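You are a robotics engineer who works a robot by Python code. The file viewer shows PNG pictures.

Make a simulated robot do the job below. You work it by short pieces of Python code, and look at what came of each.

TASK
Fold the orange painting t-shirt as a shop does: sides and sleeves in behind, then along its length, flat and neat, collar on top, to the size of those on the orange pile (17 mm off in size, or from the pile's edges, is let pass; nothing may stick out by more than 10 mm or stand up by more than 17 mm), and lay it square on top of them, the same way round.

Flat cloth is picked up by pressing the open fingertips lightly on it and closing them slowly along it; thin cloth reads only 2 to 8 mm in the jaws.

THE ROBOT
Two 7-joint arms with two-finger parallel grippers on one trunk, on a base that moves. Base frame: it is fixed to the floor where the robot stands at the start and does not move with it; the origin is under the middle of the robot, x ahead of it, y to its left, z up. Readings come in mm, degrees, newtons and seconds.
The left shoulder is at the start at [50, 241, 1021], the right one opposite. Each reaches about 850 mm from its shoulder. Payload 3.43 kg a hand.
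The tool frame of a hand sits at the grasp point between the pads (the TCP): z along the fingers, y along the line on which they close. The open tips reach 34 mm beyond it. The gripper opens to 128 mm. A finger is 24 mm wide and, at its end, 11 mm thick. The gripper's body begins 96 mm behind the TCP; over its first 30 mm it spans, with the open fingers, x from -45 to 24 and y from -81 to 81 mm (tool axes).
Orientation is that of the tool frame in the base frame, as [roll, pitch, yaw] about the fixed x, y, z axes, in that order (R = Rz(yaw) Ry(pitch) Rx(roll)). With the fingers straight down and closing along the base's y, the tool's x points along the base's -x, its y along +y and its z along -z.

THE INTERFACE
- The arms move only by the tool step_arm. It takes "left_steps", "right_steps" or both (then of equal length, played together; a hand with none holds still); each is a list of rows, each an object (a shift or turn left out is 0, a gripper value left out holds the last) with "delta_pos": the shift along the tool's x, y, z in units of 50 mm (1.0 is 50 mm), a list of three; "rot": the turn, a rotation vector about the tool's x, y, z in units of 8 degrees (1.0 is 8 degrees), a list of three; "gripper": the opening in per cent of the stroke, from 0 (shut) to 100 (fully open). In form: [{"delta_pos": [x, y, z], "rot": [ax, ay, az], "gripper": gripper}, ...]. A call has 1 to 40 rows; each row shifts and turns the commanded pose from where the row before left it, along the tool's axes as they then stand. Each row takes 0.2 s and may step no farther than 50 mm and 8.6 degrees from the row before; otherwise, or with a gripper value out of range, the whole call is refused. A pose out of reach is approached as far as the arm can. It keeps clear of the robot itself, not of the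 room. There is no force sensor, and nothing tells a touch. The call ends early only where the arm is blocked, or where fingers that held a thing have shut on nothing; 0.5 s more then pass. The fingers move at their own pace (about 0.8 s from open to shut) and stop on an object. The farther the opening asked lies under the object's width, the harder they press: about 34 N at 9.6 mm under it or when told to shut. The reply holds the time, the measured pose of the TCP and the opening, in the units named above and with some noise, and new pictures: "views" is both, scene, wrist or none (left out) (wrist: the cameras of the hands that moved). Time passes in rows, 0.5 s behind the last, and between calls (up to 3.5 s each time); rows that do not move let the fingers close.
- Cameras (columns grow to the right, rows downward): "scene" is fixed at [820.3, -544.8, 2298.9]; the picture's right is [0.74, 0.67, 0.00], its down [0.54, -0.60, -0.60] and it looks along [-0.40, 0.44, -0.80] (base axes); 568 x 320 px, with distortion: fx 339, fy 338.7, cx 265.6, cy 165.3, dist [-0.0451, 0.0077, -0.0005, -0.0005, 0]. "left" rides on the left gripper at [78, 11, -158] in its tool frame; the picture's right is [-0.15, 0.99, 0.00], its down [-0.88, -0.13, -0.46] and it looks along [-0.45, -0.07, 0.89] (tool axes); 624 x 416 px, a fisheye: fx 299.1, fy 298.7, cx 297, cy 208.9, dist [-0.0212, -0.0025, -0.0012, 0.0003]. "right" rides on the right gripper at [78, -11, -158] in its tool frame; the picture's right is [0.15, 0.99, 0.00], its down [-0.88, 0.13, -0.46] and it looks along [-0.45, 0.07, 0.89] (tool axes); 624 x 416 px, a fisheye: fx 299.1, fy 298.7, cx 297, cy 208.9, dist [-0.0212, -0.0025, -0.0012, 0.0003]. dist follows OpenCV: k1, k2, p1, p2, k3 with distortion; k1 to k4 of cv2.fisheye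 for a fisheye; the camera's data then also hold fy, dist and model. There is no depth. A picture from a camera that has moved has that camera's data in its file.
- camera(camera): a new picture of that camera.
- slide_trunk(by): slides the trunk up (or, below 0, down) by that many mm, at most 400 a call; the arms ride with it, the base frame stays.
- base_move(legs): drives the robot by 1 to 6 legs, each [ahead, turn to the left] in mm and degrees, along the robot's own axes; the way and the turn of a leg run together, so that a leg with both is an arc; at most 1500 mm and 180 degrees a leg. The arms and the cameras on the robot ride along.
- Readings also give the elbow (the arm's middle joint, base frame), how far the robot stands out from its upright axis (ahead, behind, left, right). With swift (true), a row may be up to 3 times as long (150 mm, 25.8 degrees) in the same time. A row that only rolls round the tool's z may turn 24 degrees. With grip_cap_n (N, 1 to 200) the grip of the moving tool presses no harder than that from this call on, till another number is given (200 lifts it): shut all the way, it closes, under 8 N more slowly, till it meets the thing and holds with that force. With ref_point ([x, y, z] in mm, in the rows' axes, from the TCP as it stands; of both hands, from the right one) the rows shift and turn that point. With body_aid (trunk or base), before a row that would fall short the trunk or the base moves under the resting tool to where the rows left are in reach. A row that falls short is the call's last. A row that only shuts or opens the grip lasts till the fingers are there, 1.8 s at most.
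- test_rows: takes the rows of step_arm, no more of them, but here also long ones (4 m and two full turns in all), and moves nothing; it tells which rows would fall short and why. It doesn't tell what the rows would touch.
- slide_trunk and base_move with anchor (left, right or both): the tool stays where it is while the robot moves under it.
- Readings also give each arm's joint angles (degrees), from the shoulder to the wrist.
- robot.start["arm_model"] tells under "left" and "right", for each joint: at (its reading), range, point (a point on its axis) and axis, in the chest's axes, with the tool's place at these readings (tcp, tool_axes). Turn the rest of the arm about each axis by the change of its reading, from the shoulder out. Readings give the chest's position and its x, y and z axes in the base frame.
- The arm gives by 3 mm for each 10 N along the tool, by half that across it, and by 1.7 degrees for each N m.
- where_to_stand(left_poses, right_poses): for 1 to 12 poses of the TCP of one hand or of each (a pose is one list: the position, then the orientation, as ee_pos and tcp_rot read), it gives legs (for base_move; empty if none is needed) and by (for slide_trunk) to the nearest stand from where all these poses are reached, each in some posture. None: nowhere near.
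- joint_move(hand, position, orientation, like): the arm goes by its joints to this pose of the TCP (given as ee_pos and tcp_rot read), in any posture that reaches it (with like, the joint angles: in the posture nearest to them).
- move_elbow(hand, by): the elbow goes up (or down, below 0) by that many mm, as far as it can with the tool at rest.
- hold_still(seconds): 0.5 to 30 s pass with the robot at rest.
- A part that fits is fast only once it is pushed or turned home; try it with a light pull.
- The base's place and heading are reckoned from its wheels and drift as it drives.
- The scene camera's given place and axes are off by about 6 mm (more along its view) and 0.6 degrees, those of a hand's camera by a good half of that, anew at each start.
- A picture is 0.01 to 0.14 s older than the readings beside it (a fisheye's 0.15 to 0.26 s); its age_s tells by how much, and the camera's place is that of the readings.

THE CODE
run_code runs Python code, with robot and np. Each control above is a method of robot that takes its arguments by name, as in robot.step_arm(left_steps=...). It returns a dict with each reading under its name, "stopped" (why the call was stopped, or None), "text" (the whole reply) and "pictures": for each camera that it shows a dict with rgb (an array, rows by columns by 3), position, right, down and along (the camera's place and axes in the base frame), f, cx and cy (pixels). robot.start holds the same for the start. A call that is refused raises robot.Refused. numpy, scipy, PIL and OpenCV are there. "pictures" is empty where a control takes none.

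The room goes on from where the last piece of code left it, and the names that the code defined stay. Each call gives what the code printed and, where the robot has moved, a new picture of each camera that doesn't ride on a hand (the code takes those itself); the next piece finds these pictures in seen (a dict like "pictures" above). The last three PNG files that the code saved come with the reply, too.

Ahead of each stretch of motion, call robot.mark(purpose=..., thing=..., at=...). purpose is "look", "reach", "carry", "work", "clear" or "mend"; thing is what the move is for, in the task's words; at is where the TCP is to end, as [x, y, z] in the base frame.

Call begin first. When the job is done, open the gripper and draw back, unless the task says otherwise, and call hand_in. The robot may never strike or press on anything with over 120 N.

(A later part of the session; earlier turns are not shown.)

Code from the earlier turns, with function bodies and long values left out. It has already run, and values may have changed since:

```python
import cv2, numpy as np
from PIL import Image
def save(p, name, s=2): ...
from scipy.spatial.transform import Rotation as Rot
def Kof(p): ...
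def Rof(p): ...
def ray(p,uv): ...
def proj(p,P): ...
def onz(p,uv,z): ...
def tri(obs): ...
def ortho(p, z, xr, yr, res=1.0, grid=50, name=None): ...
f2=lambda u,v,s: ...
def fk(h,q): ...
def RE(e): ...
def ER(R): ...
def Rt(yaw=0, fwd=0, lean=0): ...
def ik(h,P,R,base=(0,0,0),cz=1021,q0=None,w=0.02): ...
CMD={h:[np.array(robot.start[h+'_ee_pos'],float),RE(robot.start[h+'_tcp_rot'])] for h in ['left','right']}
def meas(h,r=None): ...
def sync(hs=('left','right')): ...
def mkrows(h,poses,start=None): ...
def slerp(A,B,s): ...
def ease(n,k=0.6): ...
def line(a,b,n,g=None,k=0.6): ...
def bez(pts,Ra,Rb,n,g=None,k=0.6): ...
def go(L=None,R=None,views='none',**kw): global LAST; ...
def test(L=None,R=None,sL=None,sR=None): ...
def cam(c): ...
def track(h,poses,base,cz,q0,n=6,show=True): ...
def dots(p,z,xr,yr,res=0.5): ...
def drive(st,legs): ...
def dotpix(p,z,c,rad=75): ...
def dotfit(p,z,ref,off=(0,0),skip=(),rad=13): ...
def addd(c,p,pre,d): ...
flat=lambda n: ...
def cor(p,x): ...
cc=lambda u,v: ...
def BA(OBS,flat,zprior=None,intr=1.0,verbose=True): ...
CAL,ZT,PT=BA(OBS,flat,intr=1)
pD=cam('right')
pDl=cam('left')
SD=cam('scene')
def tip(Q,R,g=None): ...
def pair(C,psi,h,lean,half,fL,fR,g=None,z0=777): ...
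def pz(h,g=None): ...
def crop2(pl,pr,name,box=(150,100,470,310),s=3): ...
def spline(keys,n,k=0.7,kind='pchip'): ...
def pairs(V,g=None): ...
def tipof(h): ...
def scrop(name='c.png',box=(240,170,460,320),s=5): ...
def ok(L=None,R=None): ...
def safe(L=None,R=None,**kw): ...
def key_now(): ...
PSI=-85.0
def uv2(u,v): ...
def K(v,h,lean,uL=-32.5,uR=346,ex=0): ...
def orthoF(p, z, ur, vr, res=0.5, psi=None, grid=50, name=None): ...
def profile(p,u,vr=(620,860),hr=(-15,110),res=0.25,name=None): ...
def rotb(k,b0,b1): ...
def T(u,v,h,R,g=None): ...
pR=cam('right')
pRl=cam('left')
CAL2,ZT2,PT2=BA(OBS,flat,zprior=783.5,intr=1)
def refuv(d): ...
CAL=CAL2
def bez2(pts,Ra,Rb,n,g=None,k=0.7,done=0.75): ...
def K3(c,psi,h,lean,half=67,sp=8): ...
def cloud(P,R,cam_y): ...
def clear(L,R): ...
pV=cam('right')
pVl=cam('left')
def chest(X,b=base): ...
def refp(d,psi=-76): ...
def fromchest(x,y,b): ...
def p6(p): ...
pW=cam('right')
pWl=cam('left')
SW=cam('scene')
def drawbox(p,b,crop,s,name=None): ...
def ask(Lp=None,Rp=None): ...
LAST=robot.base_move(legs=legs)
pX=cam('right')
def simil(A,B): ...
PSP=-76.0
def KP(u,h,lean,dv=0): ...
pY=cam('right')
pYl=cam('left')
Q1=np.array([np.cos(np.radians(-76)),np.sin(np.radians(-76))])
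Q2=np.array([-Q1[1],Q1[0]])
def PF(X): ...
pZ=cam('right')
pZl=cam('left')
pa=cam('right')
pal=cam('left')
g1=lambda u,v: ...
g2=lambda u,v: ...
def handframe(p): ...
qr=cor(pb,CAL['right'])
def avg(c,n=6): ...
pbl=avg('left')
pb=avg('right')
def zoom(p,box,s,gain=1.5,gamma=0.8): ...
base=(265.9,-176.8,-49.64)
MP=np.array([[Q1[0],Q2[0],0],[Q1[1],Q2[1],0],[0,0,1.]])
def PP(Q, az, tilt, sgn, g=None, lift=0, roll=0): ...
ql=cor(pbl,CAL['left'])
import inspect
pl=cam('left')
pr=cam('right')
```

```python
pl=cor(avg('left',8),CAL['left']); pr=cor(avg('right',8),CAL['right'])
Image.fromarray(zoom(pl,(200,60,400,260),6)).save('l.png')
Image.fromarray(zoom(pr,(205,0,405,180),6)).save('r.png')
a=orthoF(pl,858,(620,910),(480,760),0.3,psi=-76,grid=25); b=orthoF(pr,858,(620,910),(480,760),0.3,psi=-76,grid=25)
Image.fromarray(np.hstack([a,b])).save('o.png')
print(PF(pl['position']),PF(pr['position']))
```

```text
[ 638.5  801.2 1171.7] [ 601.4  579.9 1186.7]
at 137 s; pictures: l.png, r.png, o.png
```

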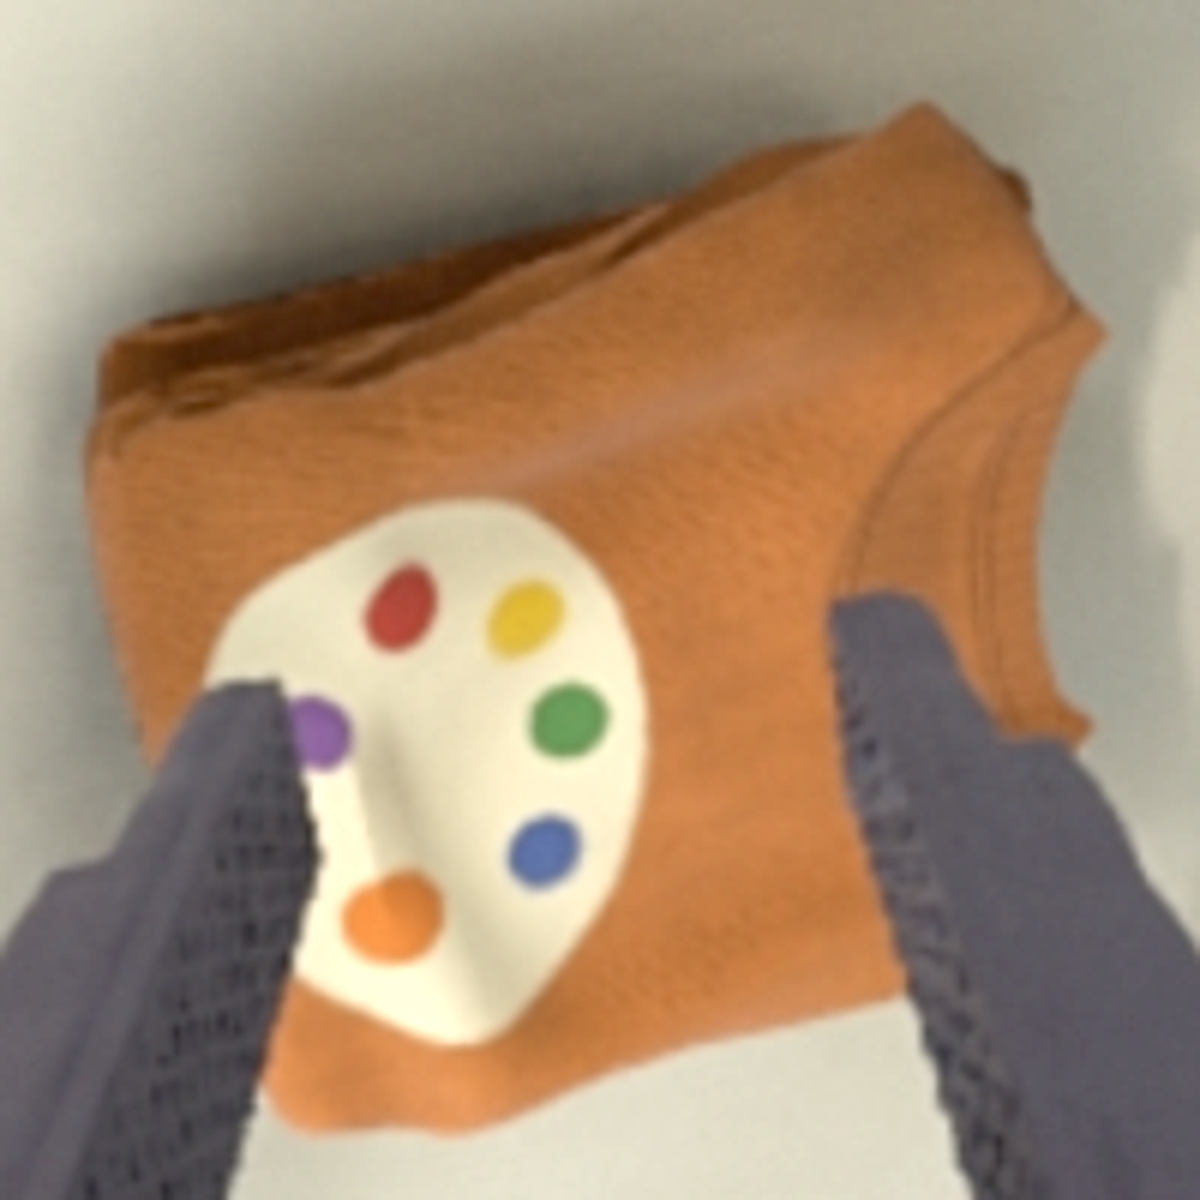

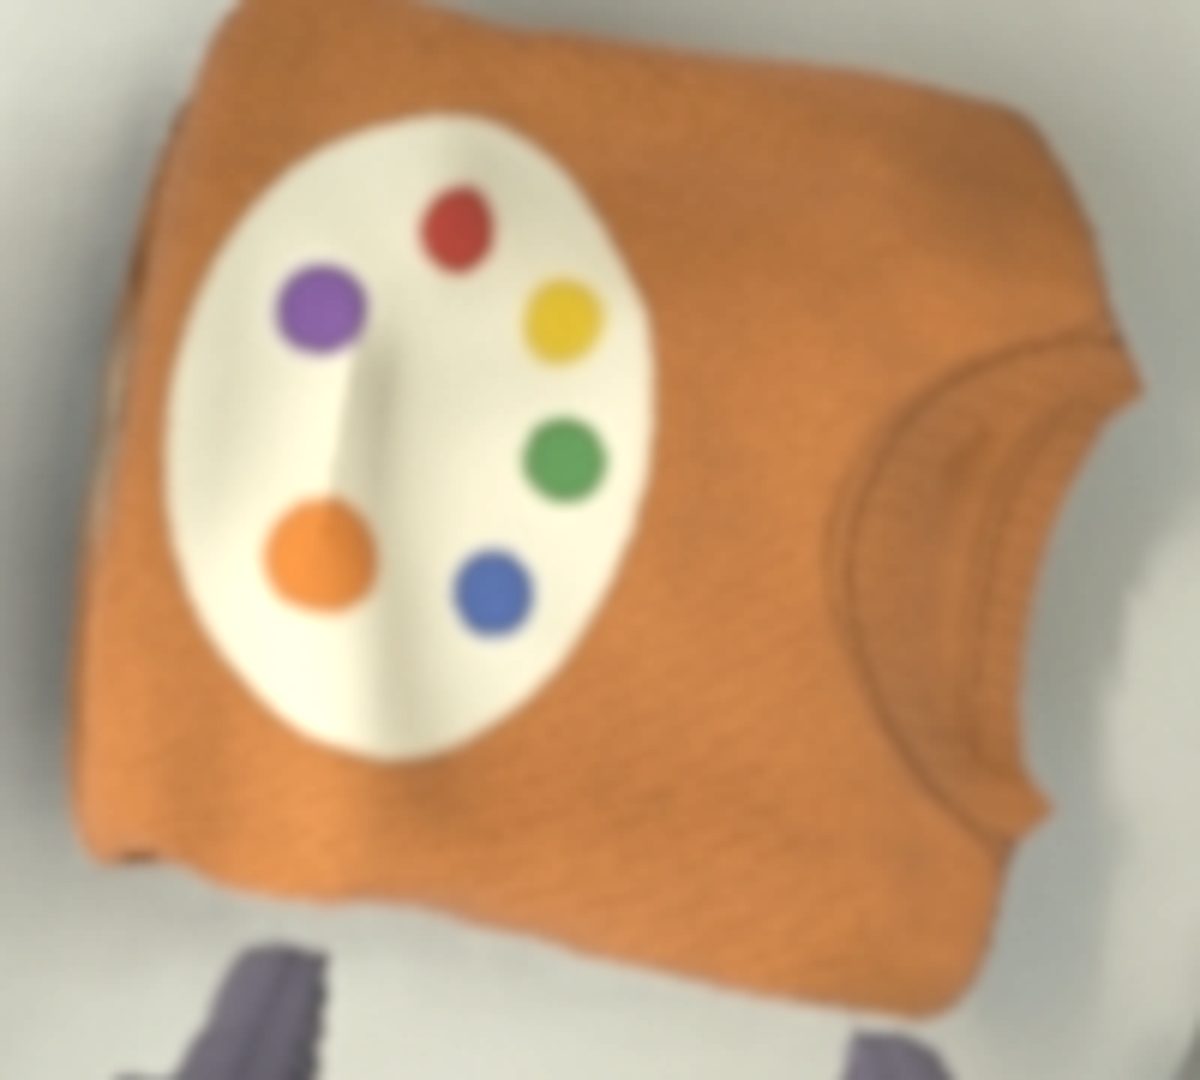

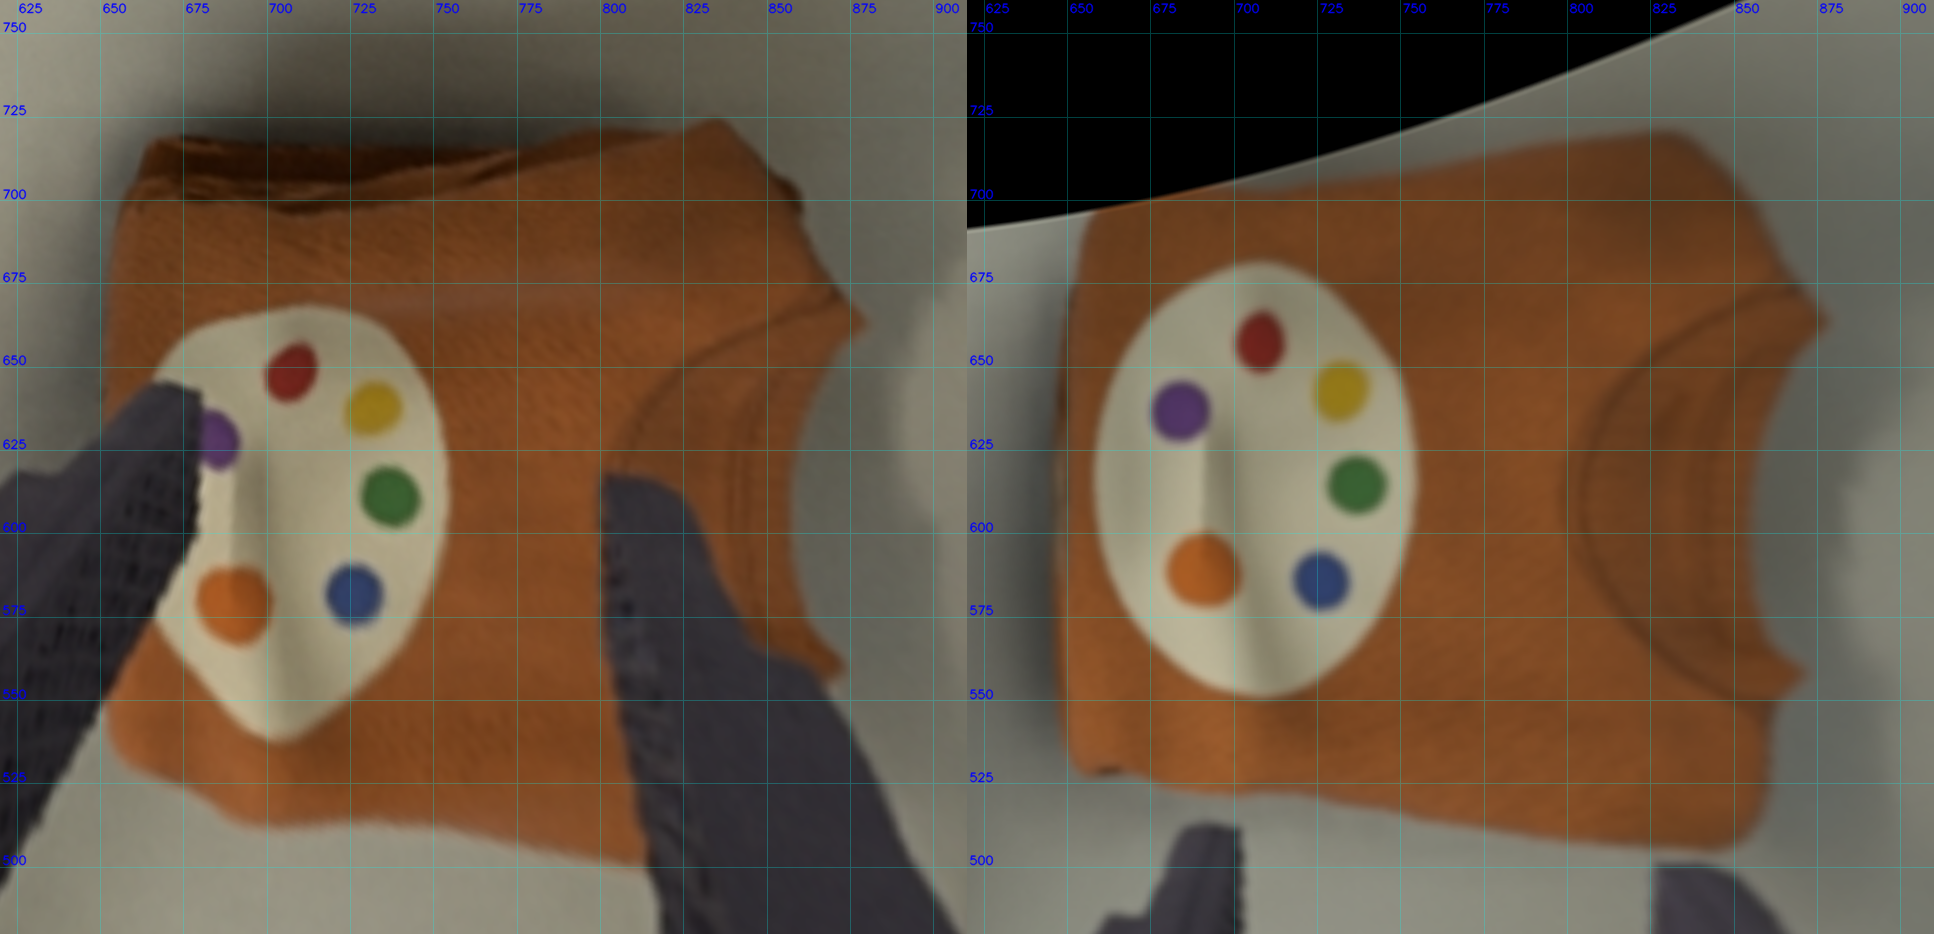

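```python
def mont(ps,name,box=(60,0,564,340),s=1.6,cols=2):
    ims=[zoom(p,box,s,1.3,0.8) for p in ps]
    rows=[np.hstack(ims[i:i+cols]) for i in range(0,len(ims),cols)]
    Image.fromarray(np.vstack(rows)).save(name)
mont([pRl,pR,pVl,pV,pWl,pW],'m1.png')
mont([pYl,pY,pZl,pZ,pal,pa],'m2.png')
Image.fromarray(np.vstack([zoom(SD,(240,150,480,320),4,1.1),zoom(SW,(240,150,480,320),4,1.1)])).save('m3.png')
```

```text
at 137 s; pictures: m1.png, m2.png, m3.png
```

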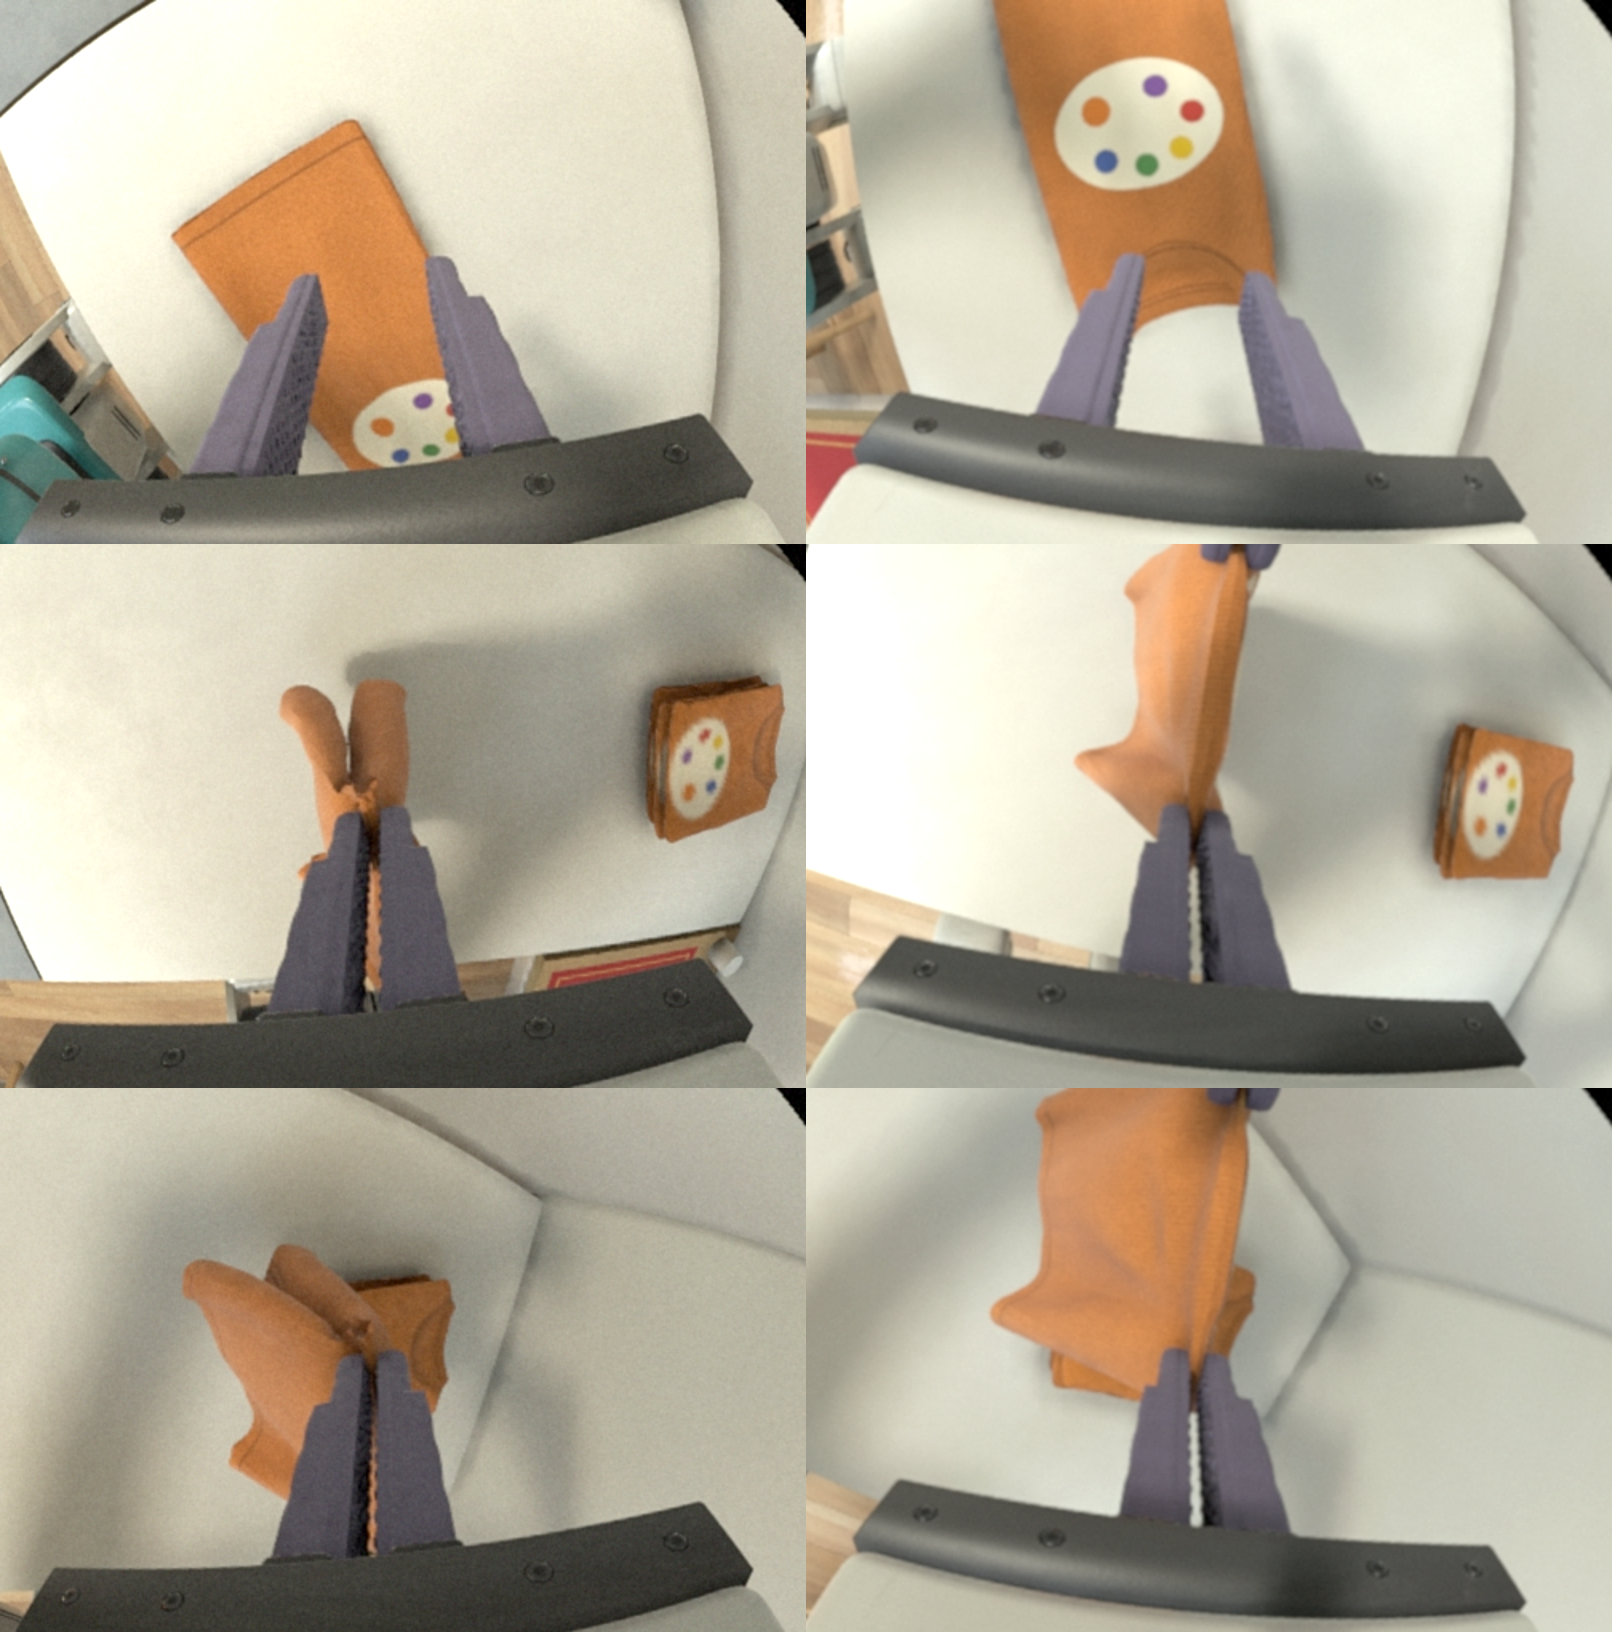

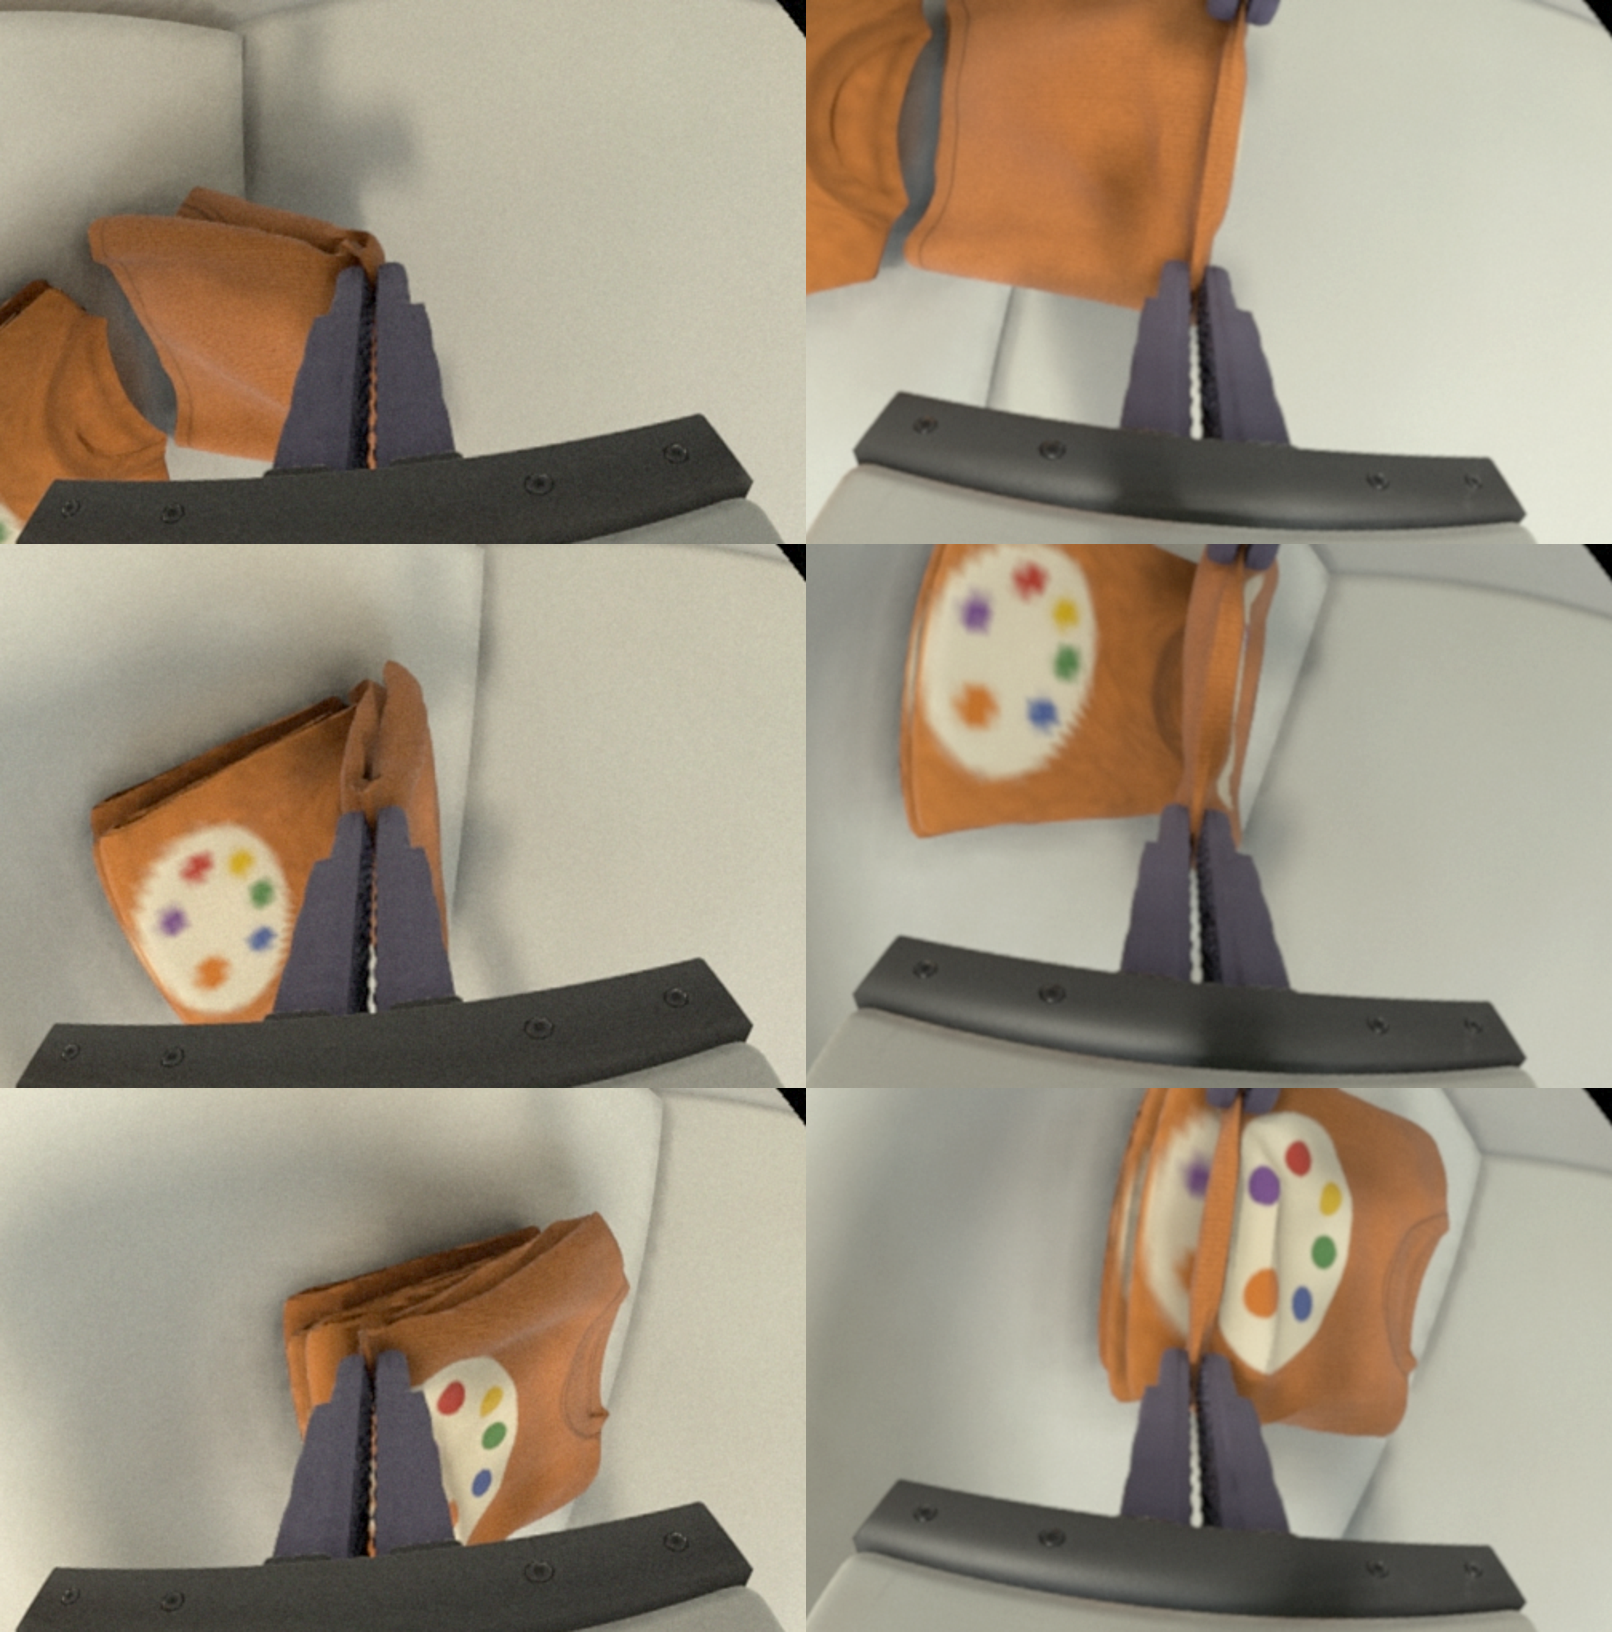

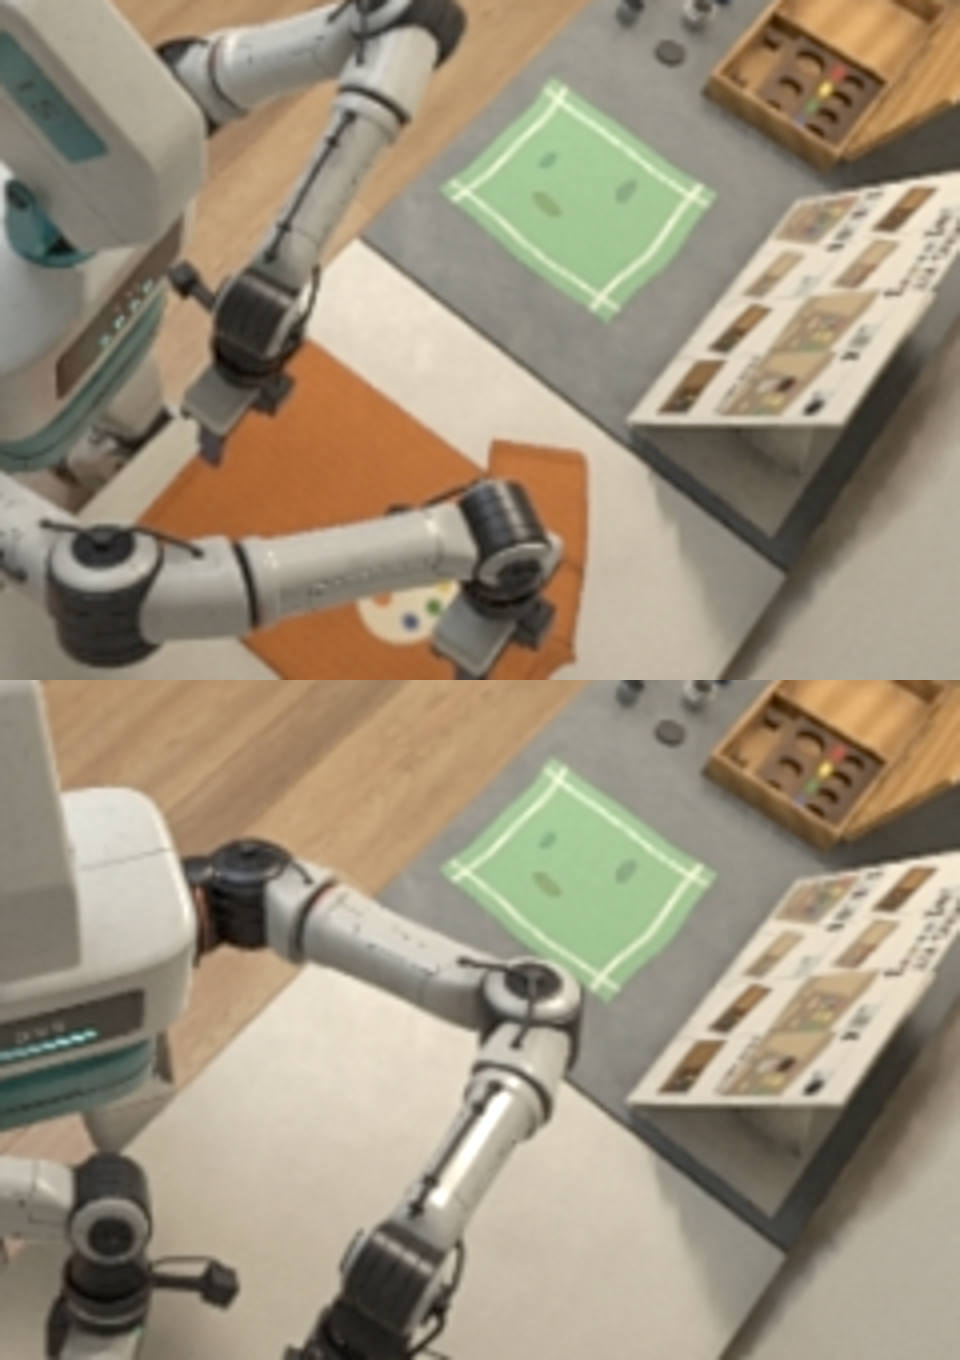

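```python
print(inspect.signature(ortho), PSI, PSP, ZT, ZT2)
a=ortho(cor(pDl,CAL['left']),781,(430,1050),(-330,330),0.8); b=ortho(cor(pD,CAL['right']),781,(430,1050),(-330,330),0.8)
Image.fromarray(np.hstack([a,b])).save('o.png')
a=orthoF(cor(pX,CAL['right']),839,(620,910),(480,760),0.4,psi=-76,grid=25); b=orthoF(cor(pRl,CAL['left']),839,(620,910),(480,760),0.4,psi=-76,grid=25)
c_=orthoF(cor(pV,CAL['right']),839,(620,910),(480,760),0.4,psi=-76,grid=25)
Image.fromarray(np.hstack([a,c_])).save('o2.png')
import os,time
print(os.cpu_count())
t=time.time(); A=np.random.rand(3,20000).astype(np.float32); ii=np.random.randint(0,20000,20000)
for i in range(1000): B=A[:,ii]; C=(B*A).sum(0)
print(time.time()-t)
```

```text
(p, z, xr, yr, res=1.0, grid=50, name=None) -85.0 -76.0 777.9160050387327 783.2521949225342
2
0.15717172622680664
at 137 s; pictures: o.png, o2.png
```

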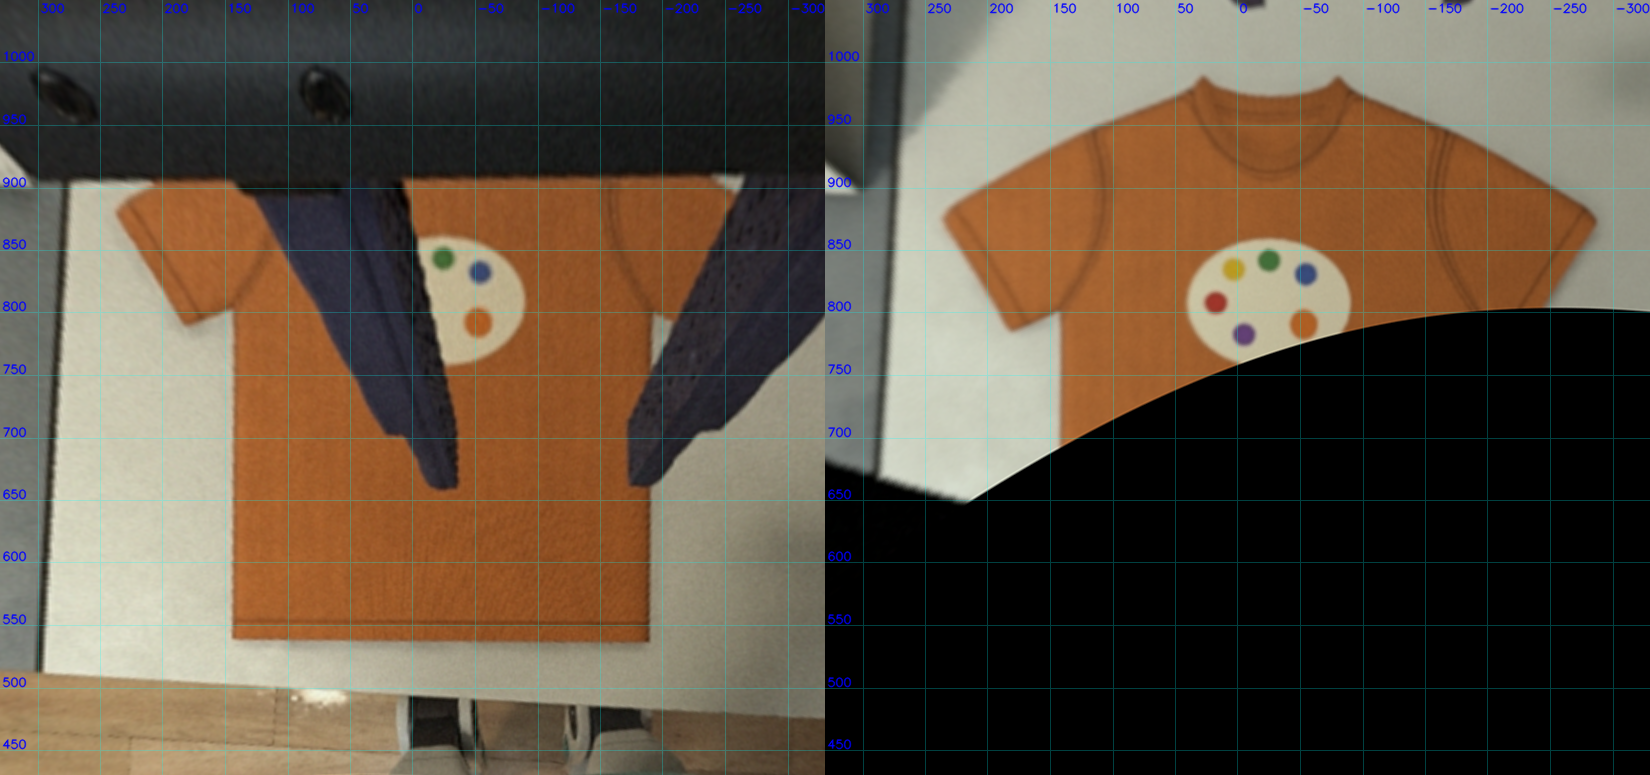

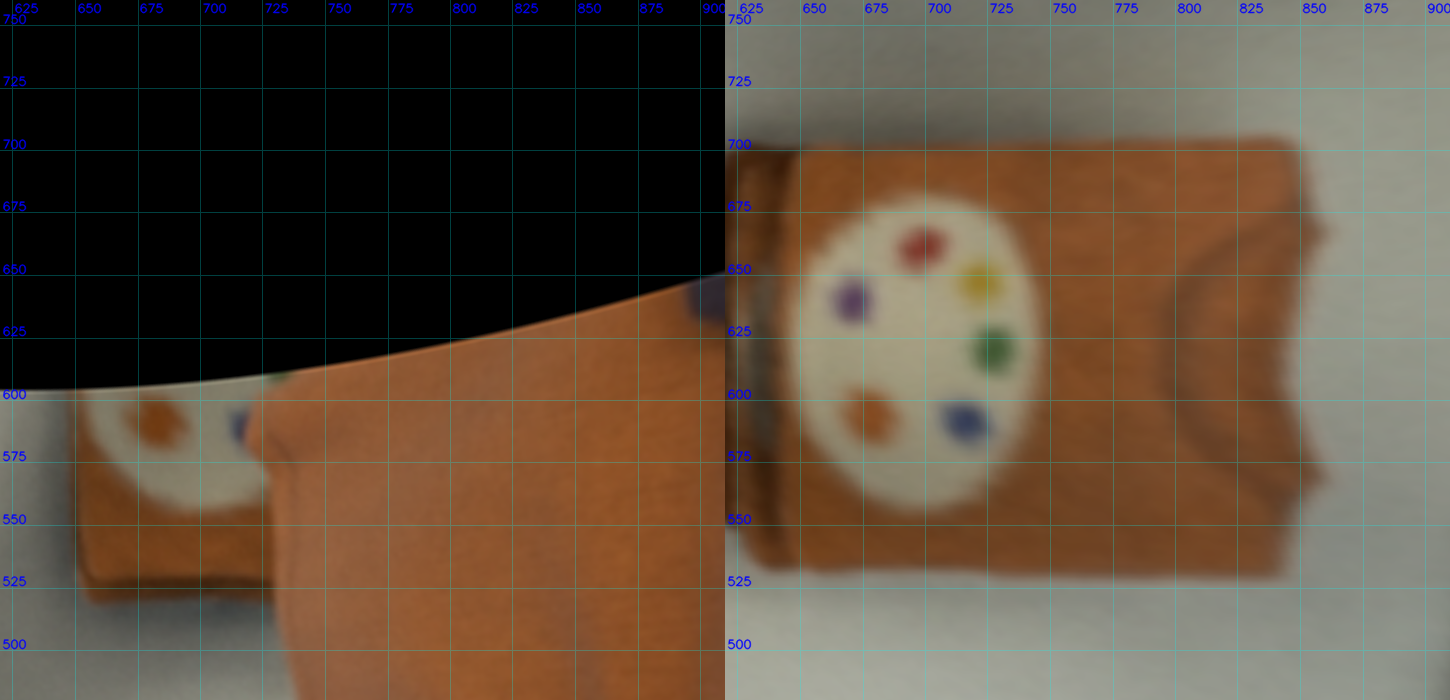

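```python
import scipy.sparse as sps
from scipy.spatial import Delaunay, cKDTree
def mkmesh(hh=14.):
    half=[(0,0),(0,167),(263,167),(248,205),(338,261),(409,140),(439,66),(451,54),(437,28),(435,0)]
    poly=np.array(half+[(x,-y) for x,y in half[-2:0:-1]],float)
    B=[]
    for a,b in zip(poly,np.roll(poly,-1,0)):
        n=max(1,int(round(np.linalg.norm(b-a)/hh))); B+=[a+(b-a)*i/n for i in range(n)]
    B=np.array(B); cnt=poly.astype(np.float32).reshape(-1,1,2)
    I=[]; dy=hh*.866
    for j in range(-24,25):
        for i in range(0,36):
            p=((i+.5*(j%2))*hh,j*dy)
            if cv2.pointPolygonTest(cnt,p,True)>hh*.55: I.append(p)
    U=np.vstack([B,I]); nb=len(B)
    for it in range(6):
        T=Delaunay(U).simplices
        c=U[T].mean(1); e1=U[T[:,1]]-U[T[:,0]]; e2=U[T[:,2]]-U[T[:,0]]; ar=(e1[:,0]*e2[:,1]-e1[:,1]*e2[:,0])/2
        keep=np.array([cv2.pointPolygonTest(cnt,(float(x),float(y)),True)>1.0 for x,y in c])&(abs(ar)>10)
        T=T[keep]; ar=ar[keep]; T[ar<0]=T[ar<0][:,::-1]; ar=abs(ar)
        if it==5: break
        S_=np.zeros_like(U); W=np.zeros(len(U))
        for k in range(3): np.add.at(S_,T[:,k],U[T].mean(1)*ar[:,None]); np.add.at(W,T[:,k],ar)
        U[nb:]=S_[nb:]/W[nb:,None]
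    return U,T,ar,nb
class Cloth:
    def __init__(s,c=15,mu=0.5,mug=0.6,th=4.2,hh=14.,comp=0.15):
        s.U,s.T,ar,s.nb=mkmesh(hh); U,T=s.U,s.T; N=len(U); s.N=N; s.mu,s.mug,s.th,s.comp,s.hh=mu,mug,th,comp,hh
        s.A=np.bincount(T.ravel(),np.repeat(ar/3,3),N); s.m=hh*hh*.866
        ed={}
        for t in T:
            for k in range(3): a,b,o=t[k],t[(k+1)%3],t[(k+2)%3]; ed.setdefault((min(a,b),max(a,b)),[]).append(o)
        E=np.array(list(ed)); M=len(E); s.L0=np.linalg.norm(U[E[:,0]]-U[E[:,1]],axis=1)
        s.D=sps.csr_matrix((np.tile([1.,-1.],M),(np.repeat(np.arange(M),2),E.ravel())),shape=(M,N)); s.DT=s.D.T.tocsr()
        cot=lambda a,b:(a@b)/abs(a[0]*b[1]-a[1]*b[0])
        r_,c_,v_=[],[],[]; n=0
        for (a,b),o in ed.items():
            if len(o)<2: continue
            e0=U[b]-U[a]; e1=U[o[0]]-U[a]; e2=U[o[1]]-U[a]; e3=U[o[0]]-U[b]; e4=U[o[1]]-U[b]
            c01,c02,c03,c04=cot(e0,e1),cot(e0,e2),cot(-e0,e3),cot(-e0,e4)
            AA=(abs(e0[0]*e1[1]-e0[1]*e1[0])+abs(e0[0]*e2[1]-e0[1]*e2[0]))/2
            K=np.array([c03+c04,c01+c02,-c01-c03,-c02-c04])*np.sqrt(1/AA)
            r_+=[n]*4; c_+=[a,b,o[0],o[1]]; v_+=list(K); n+=1
        K=sps.csr_matrix((v_,(r_,c_)),shape=(n,N)); Q=(K.T@K).tocsr()
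        Rr_=200.; Xc=np.c_[U[:,0],Rr_*np.sin(U[:,1]/Rr_),Rr_*np.cos(U[:,1]/Rr_)]
        cal=(s.A.sum()/Rr_**2)/np.sum(Xc*(Q@Xc)); s.Q=Q*cal*9810*c**3
        s.k=1.2e8*(hh/14)**2; s.dt=5e-4; s.t=0
        s.v=np.zeros((N,3)); s.fm=np.zeros((2*N,3)); s.fg=np.zeros((N,3)); s.pins={}; s.box=None; s.zt=0.
        s.Uc=U[T].mean(1)
    def detect(s):
        x,T,N=s.x,s.T,s.N
        a,b,c=x[T[:,0]],x[T[:,1]],x[T[:,2]]; e1=b-a; e2=c-a; n=np.cross(e1,e2)
        nn=np.stack([np.bincount(T.ravel(),np.repeat(n[:,k],3),N) for k in range(3)],1)
        pr_=cKDTree(x).sparse_distance_matrix(cKDTree((a+b+c)/3),s.hh*.62+3.2,output_type='ndarray')
        i,j=pr_['i'],pr_['j']; du=s.U[i]-s.Uc[j]; k=(du*du).sum(1)>(s.hh*1.35)**2; i,j=i[k],j[k]
        d11=(e1*e1).sum(1); d22=(e2*e2).sum(1); d12=(e1*e2).sum(1); det=np.maximum(d11*d22-d12**2,1e-6)
        w=x[i]-a[j]; E1_,E2_=e1[j],e2[j]; w1=np.einsum('ij,ij->i',w,E1_); w2=np.einsum('ij,ij->i',w,E2_)
        D11,D22,D12=d11[j],d22[j],d12[j]
        p=(D22*w1-D12*w2)/det[j]; q=(D11*w2-D12*w1)/det[j]
        o1=q<0; o2=(p<0)&~o1; o3=(p+q>1)&~o1&~o2
        t3=np.clip((w2-w1-D12+D11)/(D11+D22-2*D12),0,1)
        p=np.where(o1,np.clip(w1/D11,0,1),np.where(o2,0,np.where(o3,1-t3,p))); q=np.where(o1,0,np.where(o2,np.clip(w2/D22,0,1),np.where(o3,t3,q)))
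        d=w-p[:,None]*E1_-q[:,None]*E2_; L=np.sqrt(np.einsum('ij,ij->i',d,d))+1e-9
        k=L<s.th+2.0; i,j,p,q,d,L=i[k],j[k],p[k],q[k],d[k],L[k]
        slot=2*i+(np.einsum('ij,ij->i',d,nn[i])>0)
        o=np.lexsort((L,slot)); o=o[np.r_[True,np.diff(slot[o])>0]] if len(o) else o
        i,j,p,q,slot=i[o],j[o],p[o],q[o],slot[o]; n_=d[o]/L[o][:,None]; M=len(i)
        J=sps.csr_matrix((np.c_[np.ones(M),p+q-1,-p,-q].ravel(),np.c_[i,T[j]].ravel(),np.arange(M+1)*4),shape=(M,N))
        # ground
        gn=np.tile([0,0,1.],(N,1)); gd=x[:,2]-s.zt
        if s.box is not None:
            lo,hi,rr=s.box; dd=x-np.clip(x,lo+rr,hi-rr); l=np.linalg.norm(dd,axis=1)+1e-9; k=l-rr<gd
            gn[k]=dd[k]/l[k,None]; gd=np.where(k,l-rr,gd)
        return J,n_,slot,gn,gd-(gn*x).sum(1)
    def run(s,T,fun=None,ns=10,air=2.5):
        dt,m=s.dt,s.m; kc=m*450**2; cc=m*120; kt=kc*.6; G=np.zeros((s.N,3)); G[:,2]=-9810*s.A
        ei=lambda a,b:np.einsum('ij,ij->i',a,b); nb=max(1,int(round(T/dt/ns)))
        for blk in range(nb):
            J,n,slot,gn,g0=s.detect(); JT=J.T; fm=s.fm[slot]; fm-=n*ei(fm,n)[:,None]; fg=s.fg
            pi=None
            if fun is not None:
                pi,tg=fun((blk+1)/nb); pv=(tg-s.x[pi])/(ns*dt)
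            x,v=s.x,s.v
            for it in range(ns):
                xp=x+v*3e-4
                e=s.D@(x+v*1e-4); l=np.sqrt(ei(e,e)); st=l-s.L0; f=s.k*np.where(st>0,st,st*s.comp)/l
                F=G-s.DT@(e*f[:,None])-s.Q@(x+v*3e-3)-(air*s.A)[:,None]*v
                r=J@x; rv=J@v; vn=ei(rv,n); pen=s.th-ei(r,n); fn=np.maximum(kc*pen-cc*vn,0)*(pen>0)
                vt=rv-n*vn[:,None]; fm-=kt*dt*vt; a=np.sqrt(ei(fm,fm))+1e-9; fm*=np.minimum(1,s.mu*fn/a)[:,None]
                F+=JT@(n*fn[:,None]+fm)
                vn=ei(v,gn); pen=s.th/2-(ei(x,gn)+g0); fn=np.maximum(kc*pen-2*cc*vn,0)*(pen>0)
                fg-=kt*dt*(v-gn*vn[:,None]); a=np.sqrt(ei(fg,fg))+1e-9; fg*=np.minimum(1,s.mug*fn/a)[:,None]
                F+=gn*fn[:,None]+fg
                v+=F*(dt/m)
                if pi is not None: v[pi]=pv
                x+=v*dt
            s.fm[:]=0; s.fm[slot]=fm; s.t+=ns*dt
    def state(s): return [a.copy() for a in (s.x,s.v,s.fm,s.fg)]
    def load(s,st): s.x,s.v,s.fm,s.fg=[a.copy() for a in st]
def draw(C,x=None,view='top',ctr=(760,614,860),sz=(340,300),sc=1.5,hide=None):
    x=C.x if x is None else x
    Rv={'top':np.eye(3),'bot':np.diag([1,-1,-1.]),'near':np.array([[1,0,0],[0,0,1],[0,-1,0.]]),'end':np.array([[0,1,0],[0,0,1],[1,0,0.]])}[view]
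    p=(x-ctr)@Rv.T; W,H=int(sz[0]*sc),int(sz[1]*sc); im=np.full((H,W,3),235,np.uint8)
    px=lambda p:np.c_[W/2+p[:,0]*sc,H/2-p[:,1]*sc]
    if C.box is not None:
        b=px((np.array(C.box[:2])-ctr)@Rv.T).astype(int); cv2.rectangle(im,tuple(map(int,b[0])),tuple(map(int,b[1])),(190,190,190),-1)
    T=C.T; n=np.cross(p[T[:,1]]-p[T[:,0]],p[T[:,2]]-p[T[:,0]]); n/=np.linalg.norm(n,axis=1)[:,None]+1e-9; n*=np.sign(n[:,2:]+1e-9)
    sh=.45+.55*np.clip(n@[.35,.35,.87],0,1); P=(px(p)*8).astype(np.int32); uc=C.Uc
    col=np.where((abs(uc[:,1])<86)[:,None],np.where((uc[:,0]>222)[:,None],[255,140,50],[240,210,90]),np.where((uc[:,1]>0)[:,None],[110,170,255],[120,220,130]))*np.where((uc[:,0]<222)&(abs(uc[:,1])>=86),.7,1)[:,None]
    for t in np.argsort(p[T][:,:,2].mean(1)):
        if hide is not None and hide[t]: continue
        cv2.fillConvexPoly(im,P[T[t]],tuple(float(v) for v in col[t]*sh[t]),cv2.LINE_8,3)
    if C.box is not None: cv2.rectangle(im,tuple(map(int,b[0])),tuple(map(int,b[1])),(0,0,0),1)
    return im
def strip(C,a=86):
    U=C.U; x=np.zeros((C.N,3)); x[:,0]=U[:,0]; s_=abs(U[:,1]); sg=np.sign(U[:,1]); r=np.where(U[:,1]<0,3.5,7.0); s0=a-r
    ph=np.clip((s_-s0)/r,0,np.pi); y=np.minimum(s_,s0)+r*np.sin(ph)-np.maximum(s_-s0-np.pi*r,0)
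    x[:,1]=sg*y; x[:,2]=17-r+r*np.cos(ph); return x
C=Cloth(); print(C.N,len(C.T),C.L0.min(),C.L0.max())
C.x=strip(C)+[430,614,780]; C.zt=780
t=time.time(); C.run(0.8,air=8); print(time.time()-t, abs(C.v).max(), C.x.min(0),C.x.max(0))
Image.fromarray(np.vstack([np.hstack([draw(C,view=v,ctr=(650,614,790),sz=(480,260)) for v in vs]) for vs in (('top','bot'),('near','end'))])).save('s.png')
```

```text
996 1864 9.503119626121553 19.628486676956385
0.7912859916687012 0.23229729533050716 [429.9 525.9 781.6] [879.4 702.4 795. ]
at 137 s; pictures: s.png
```

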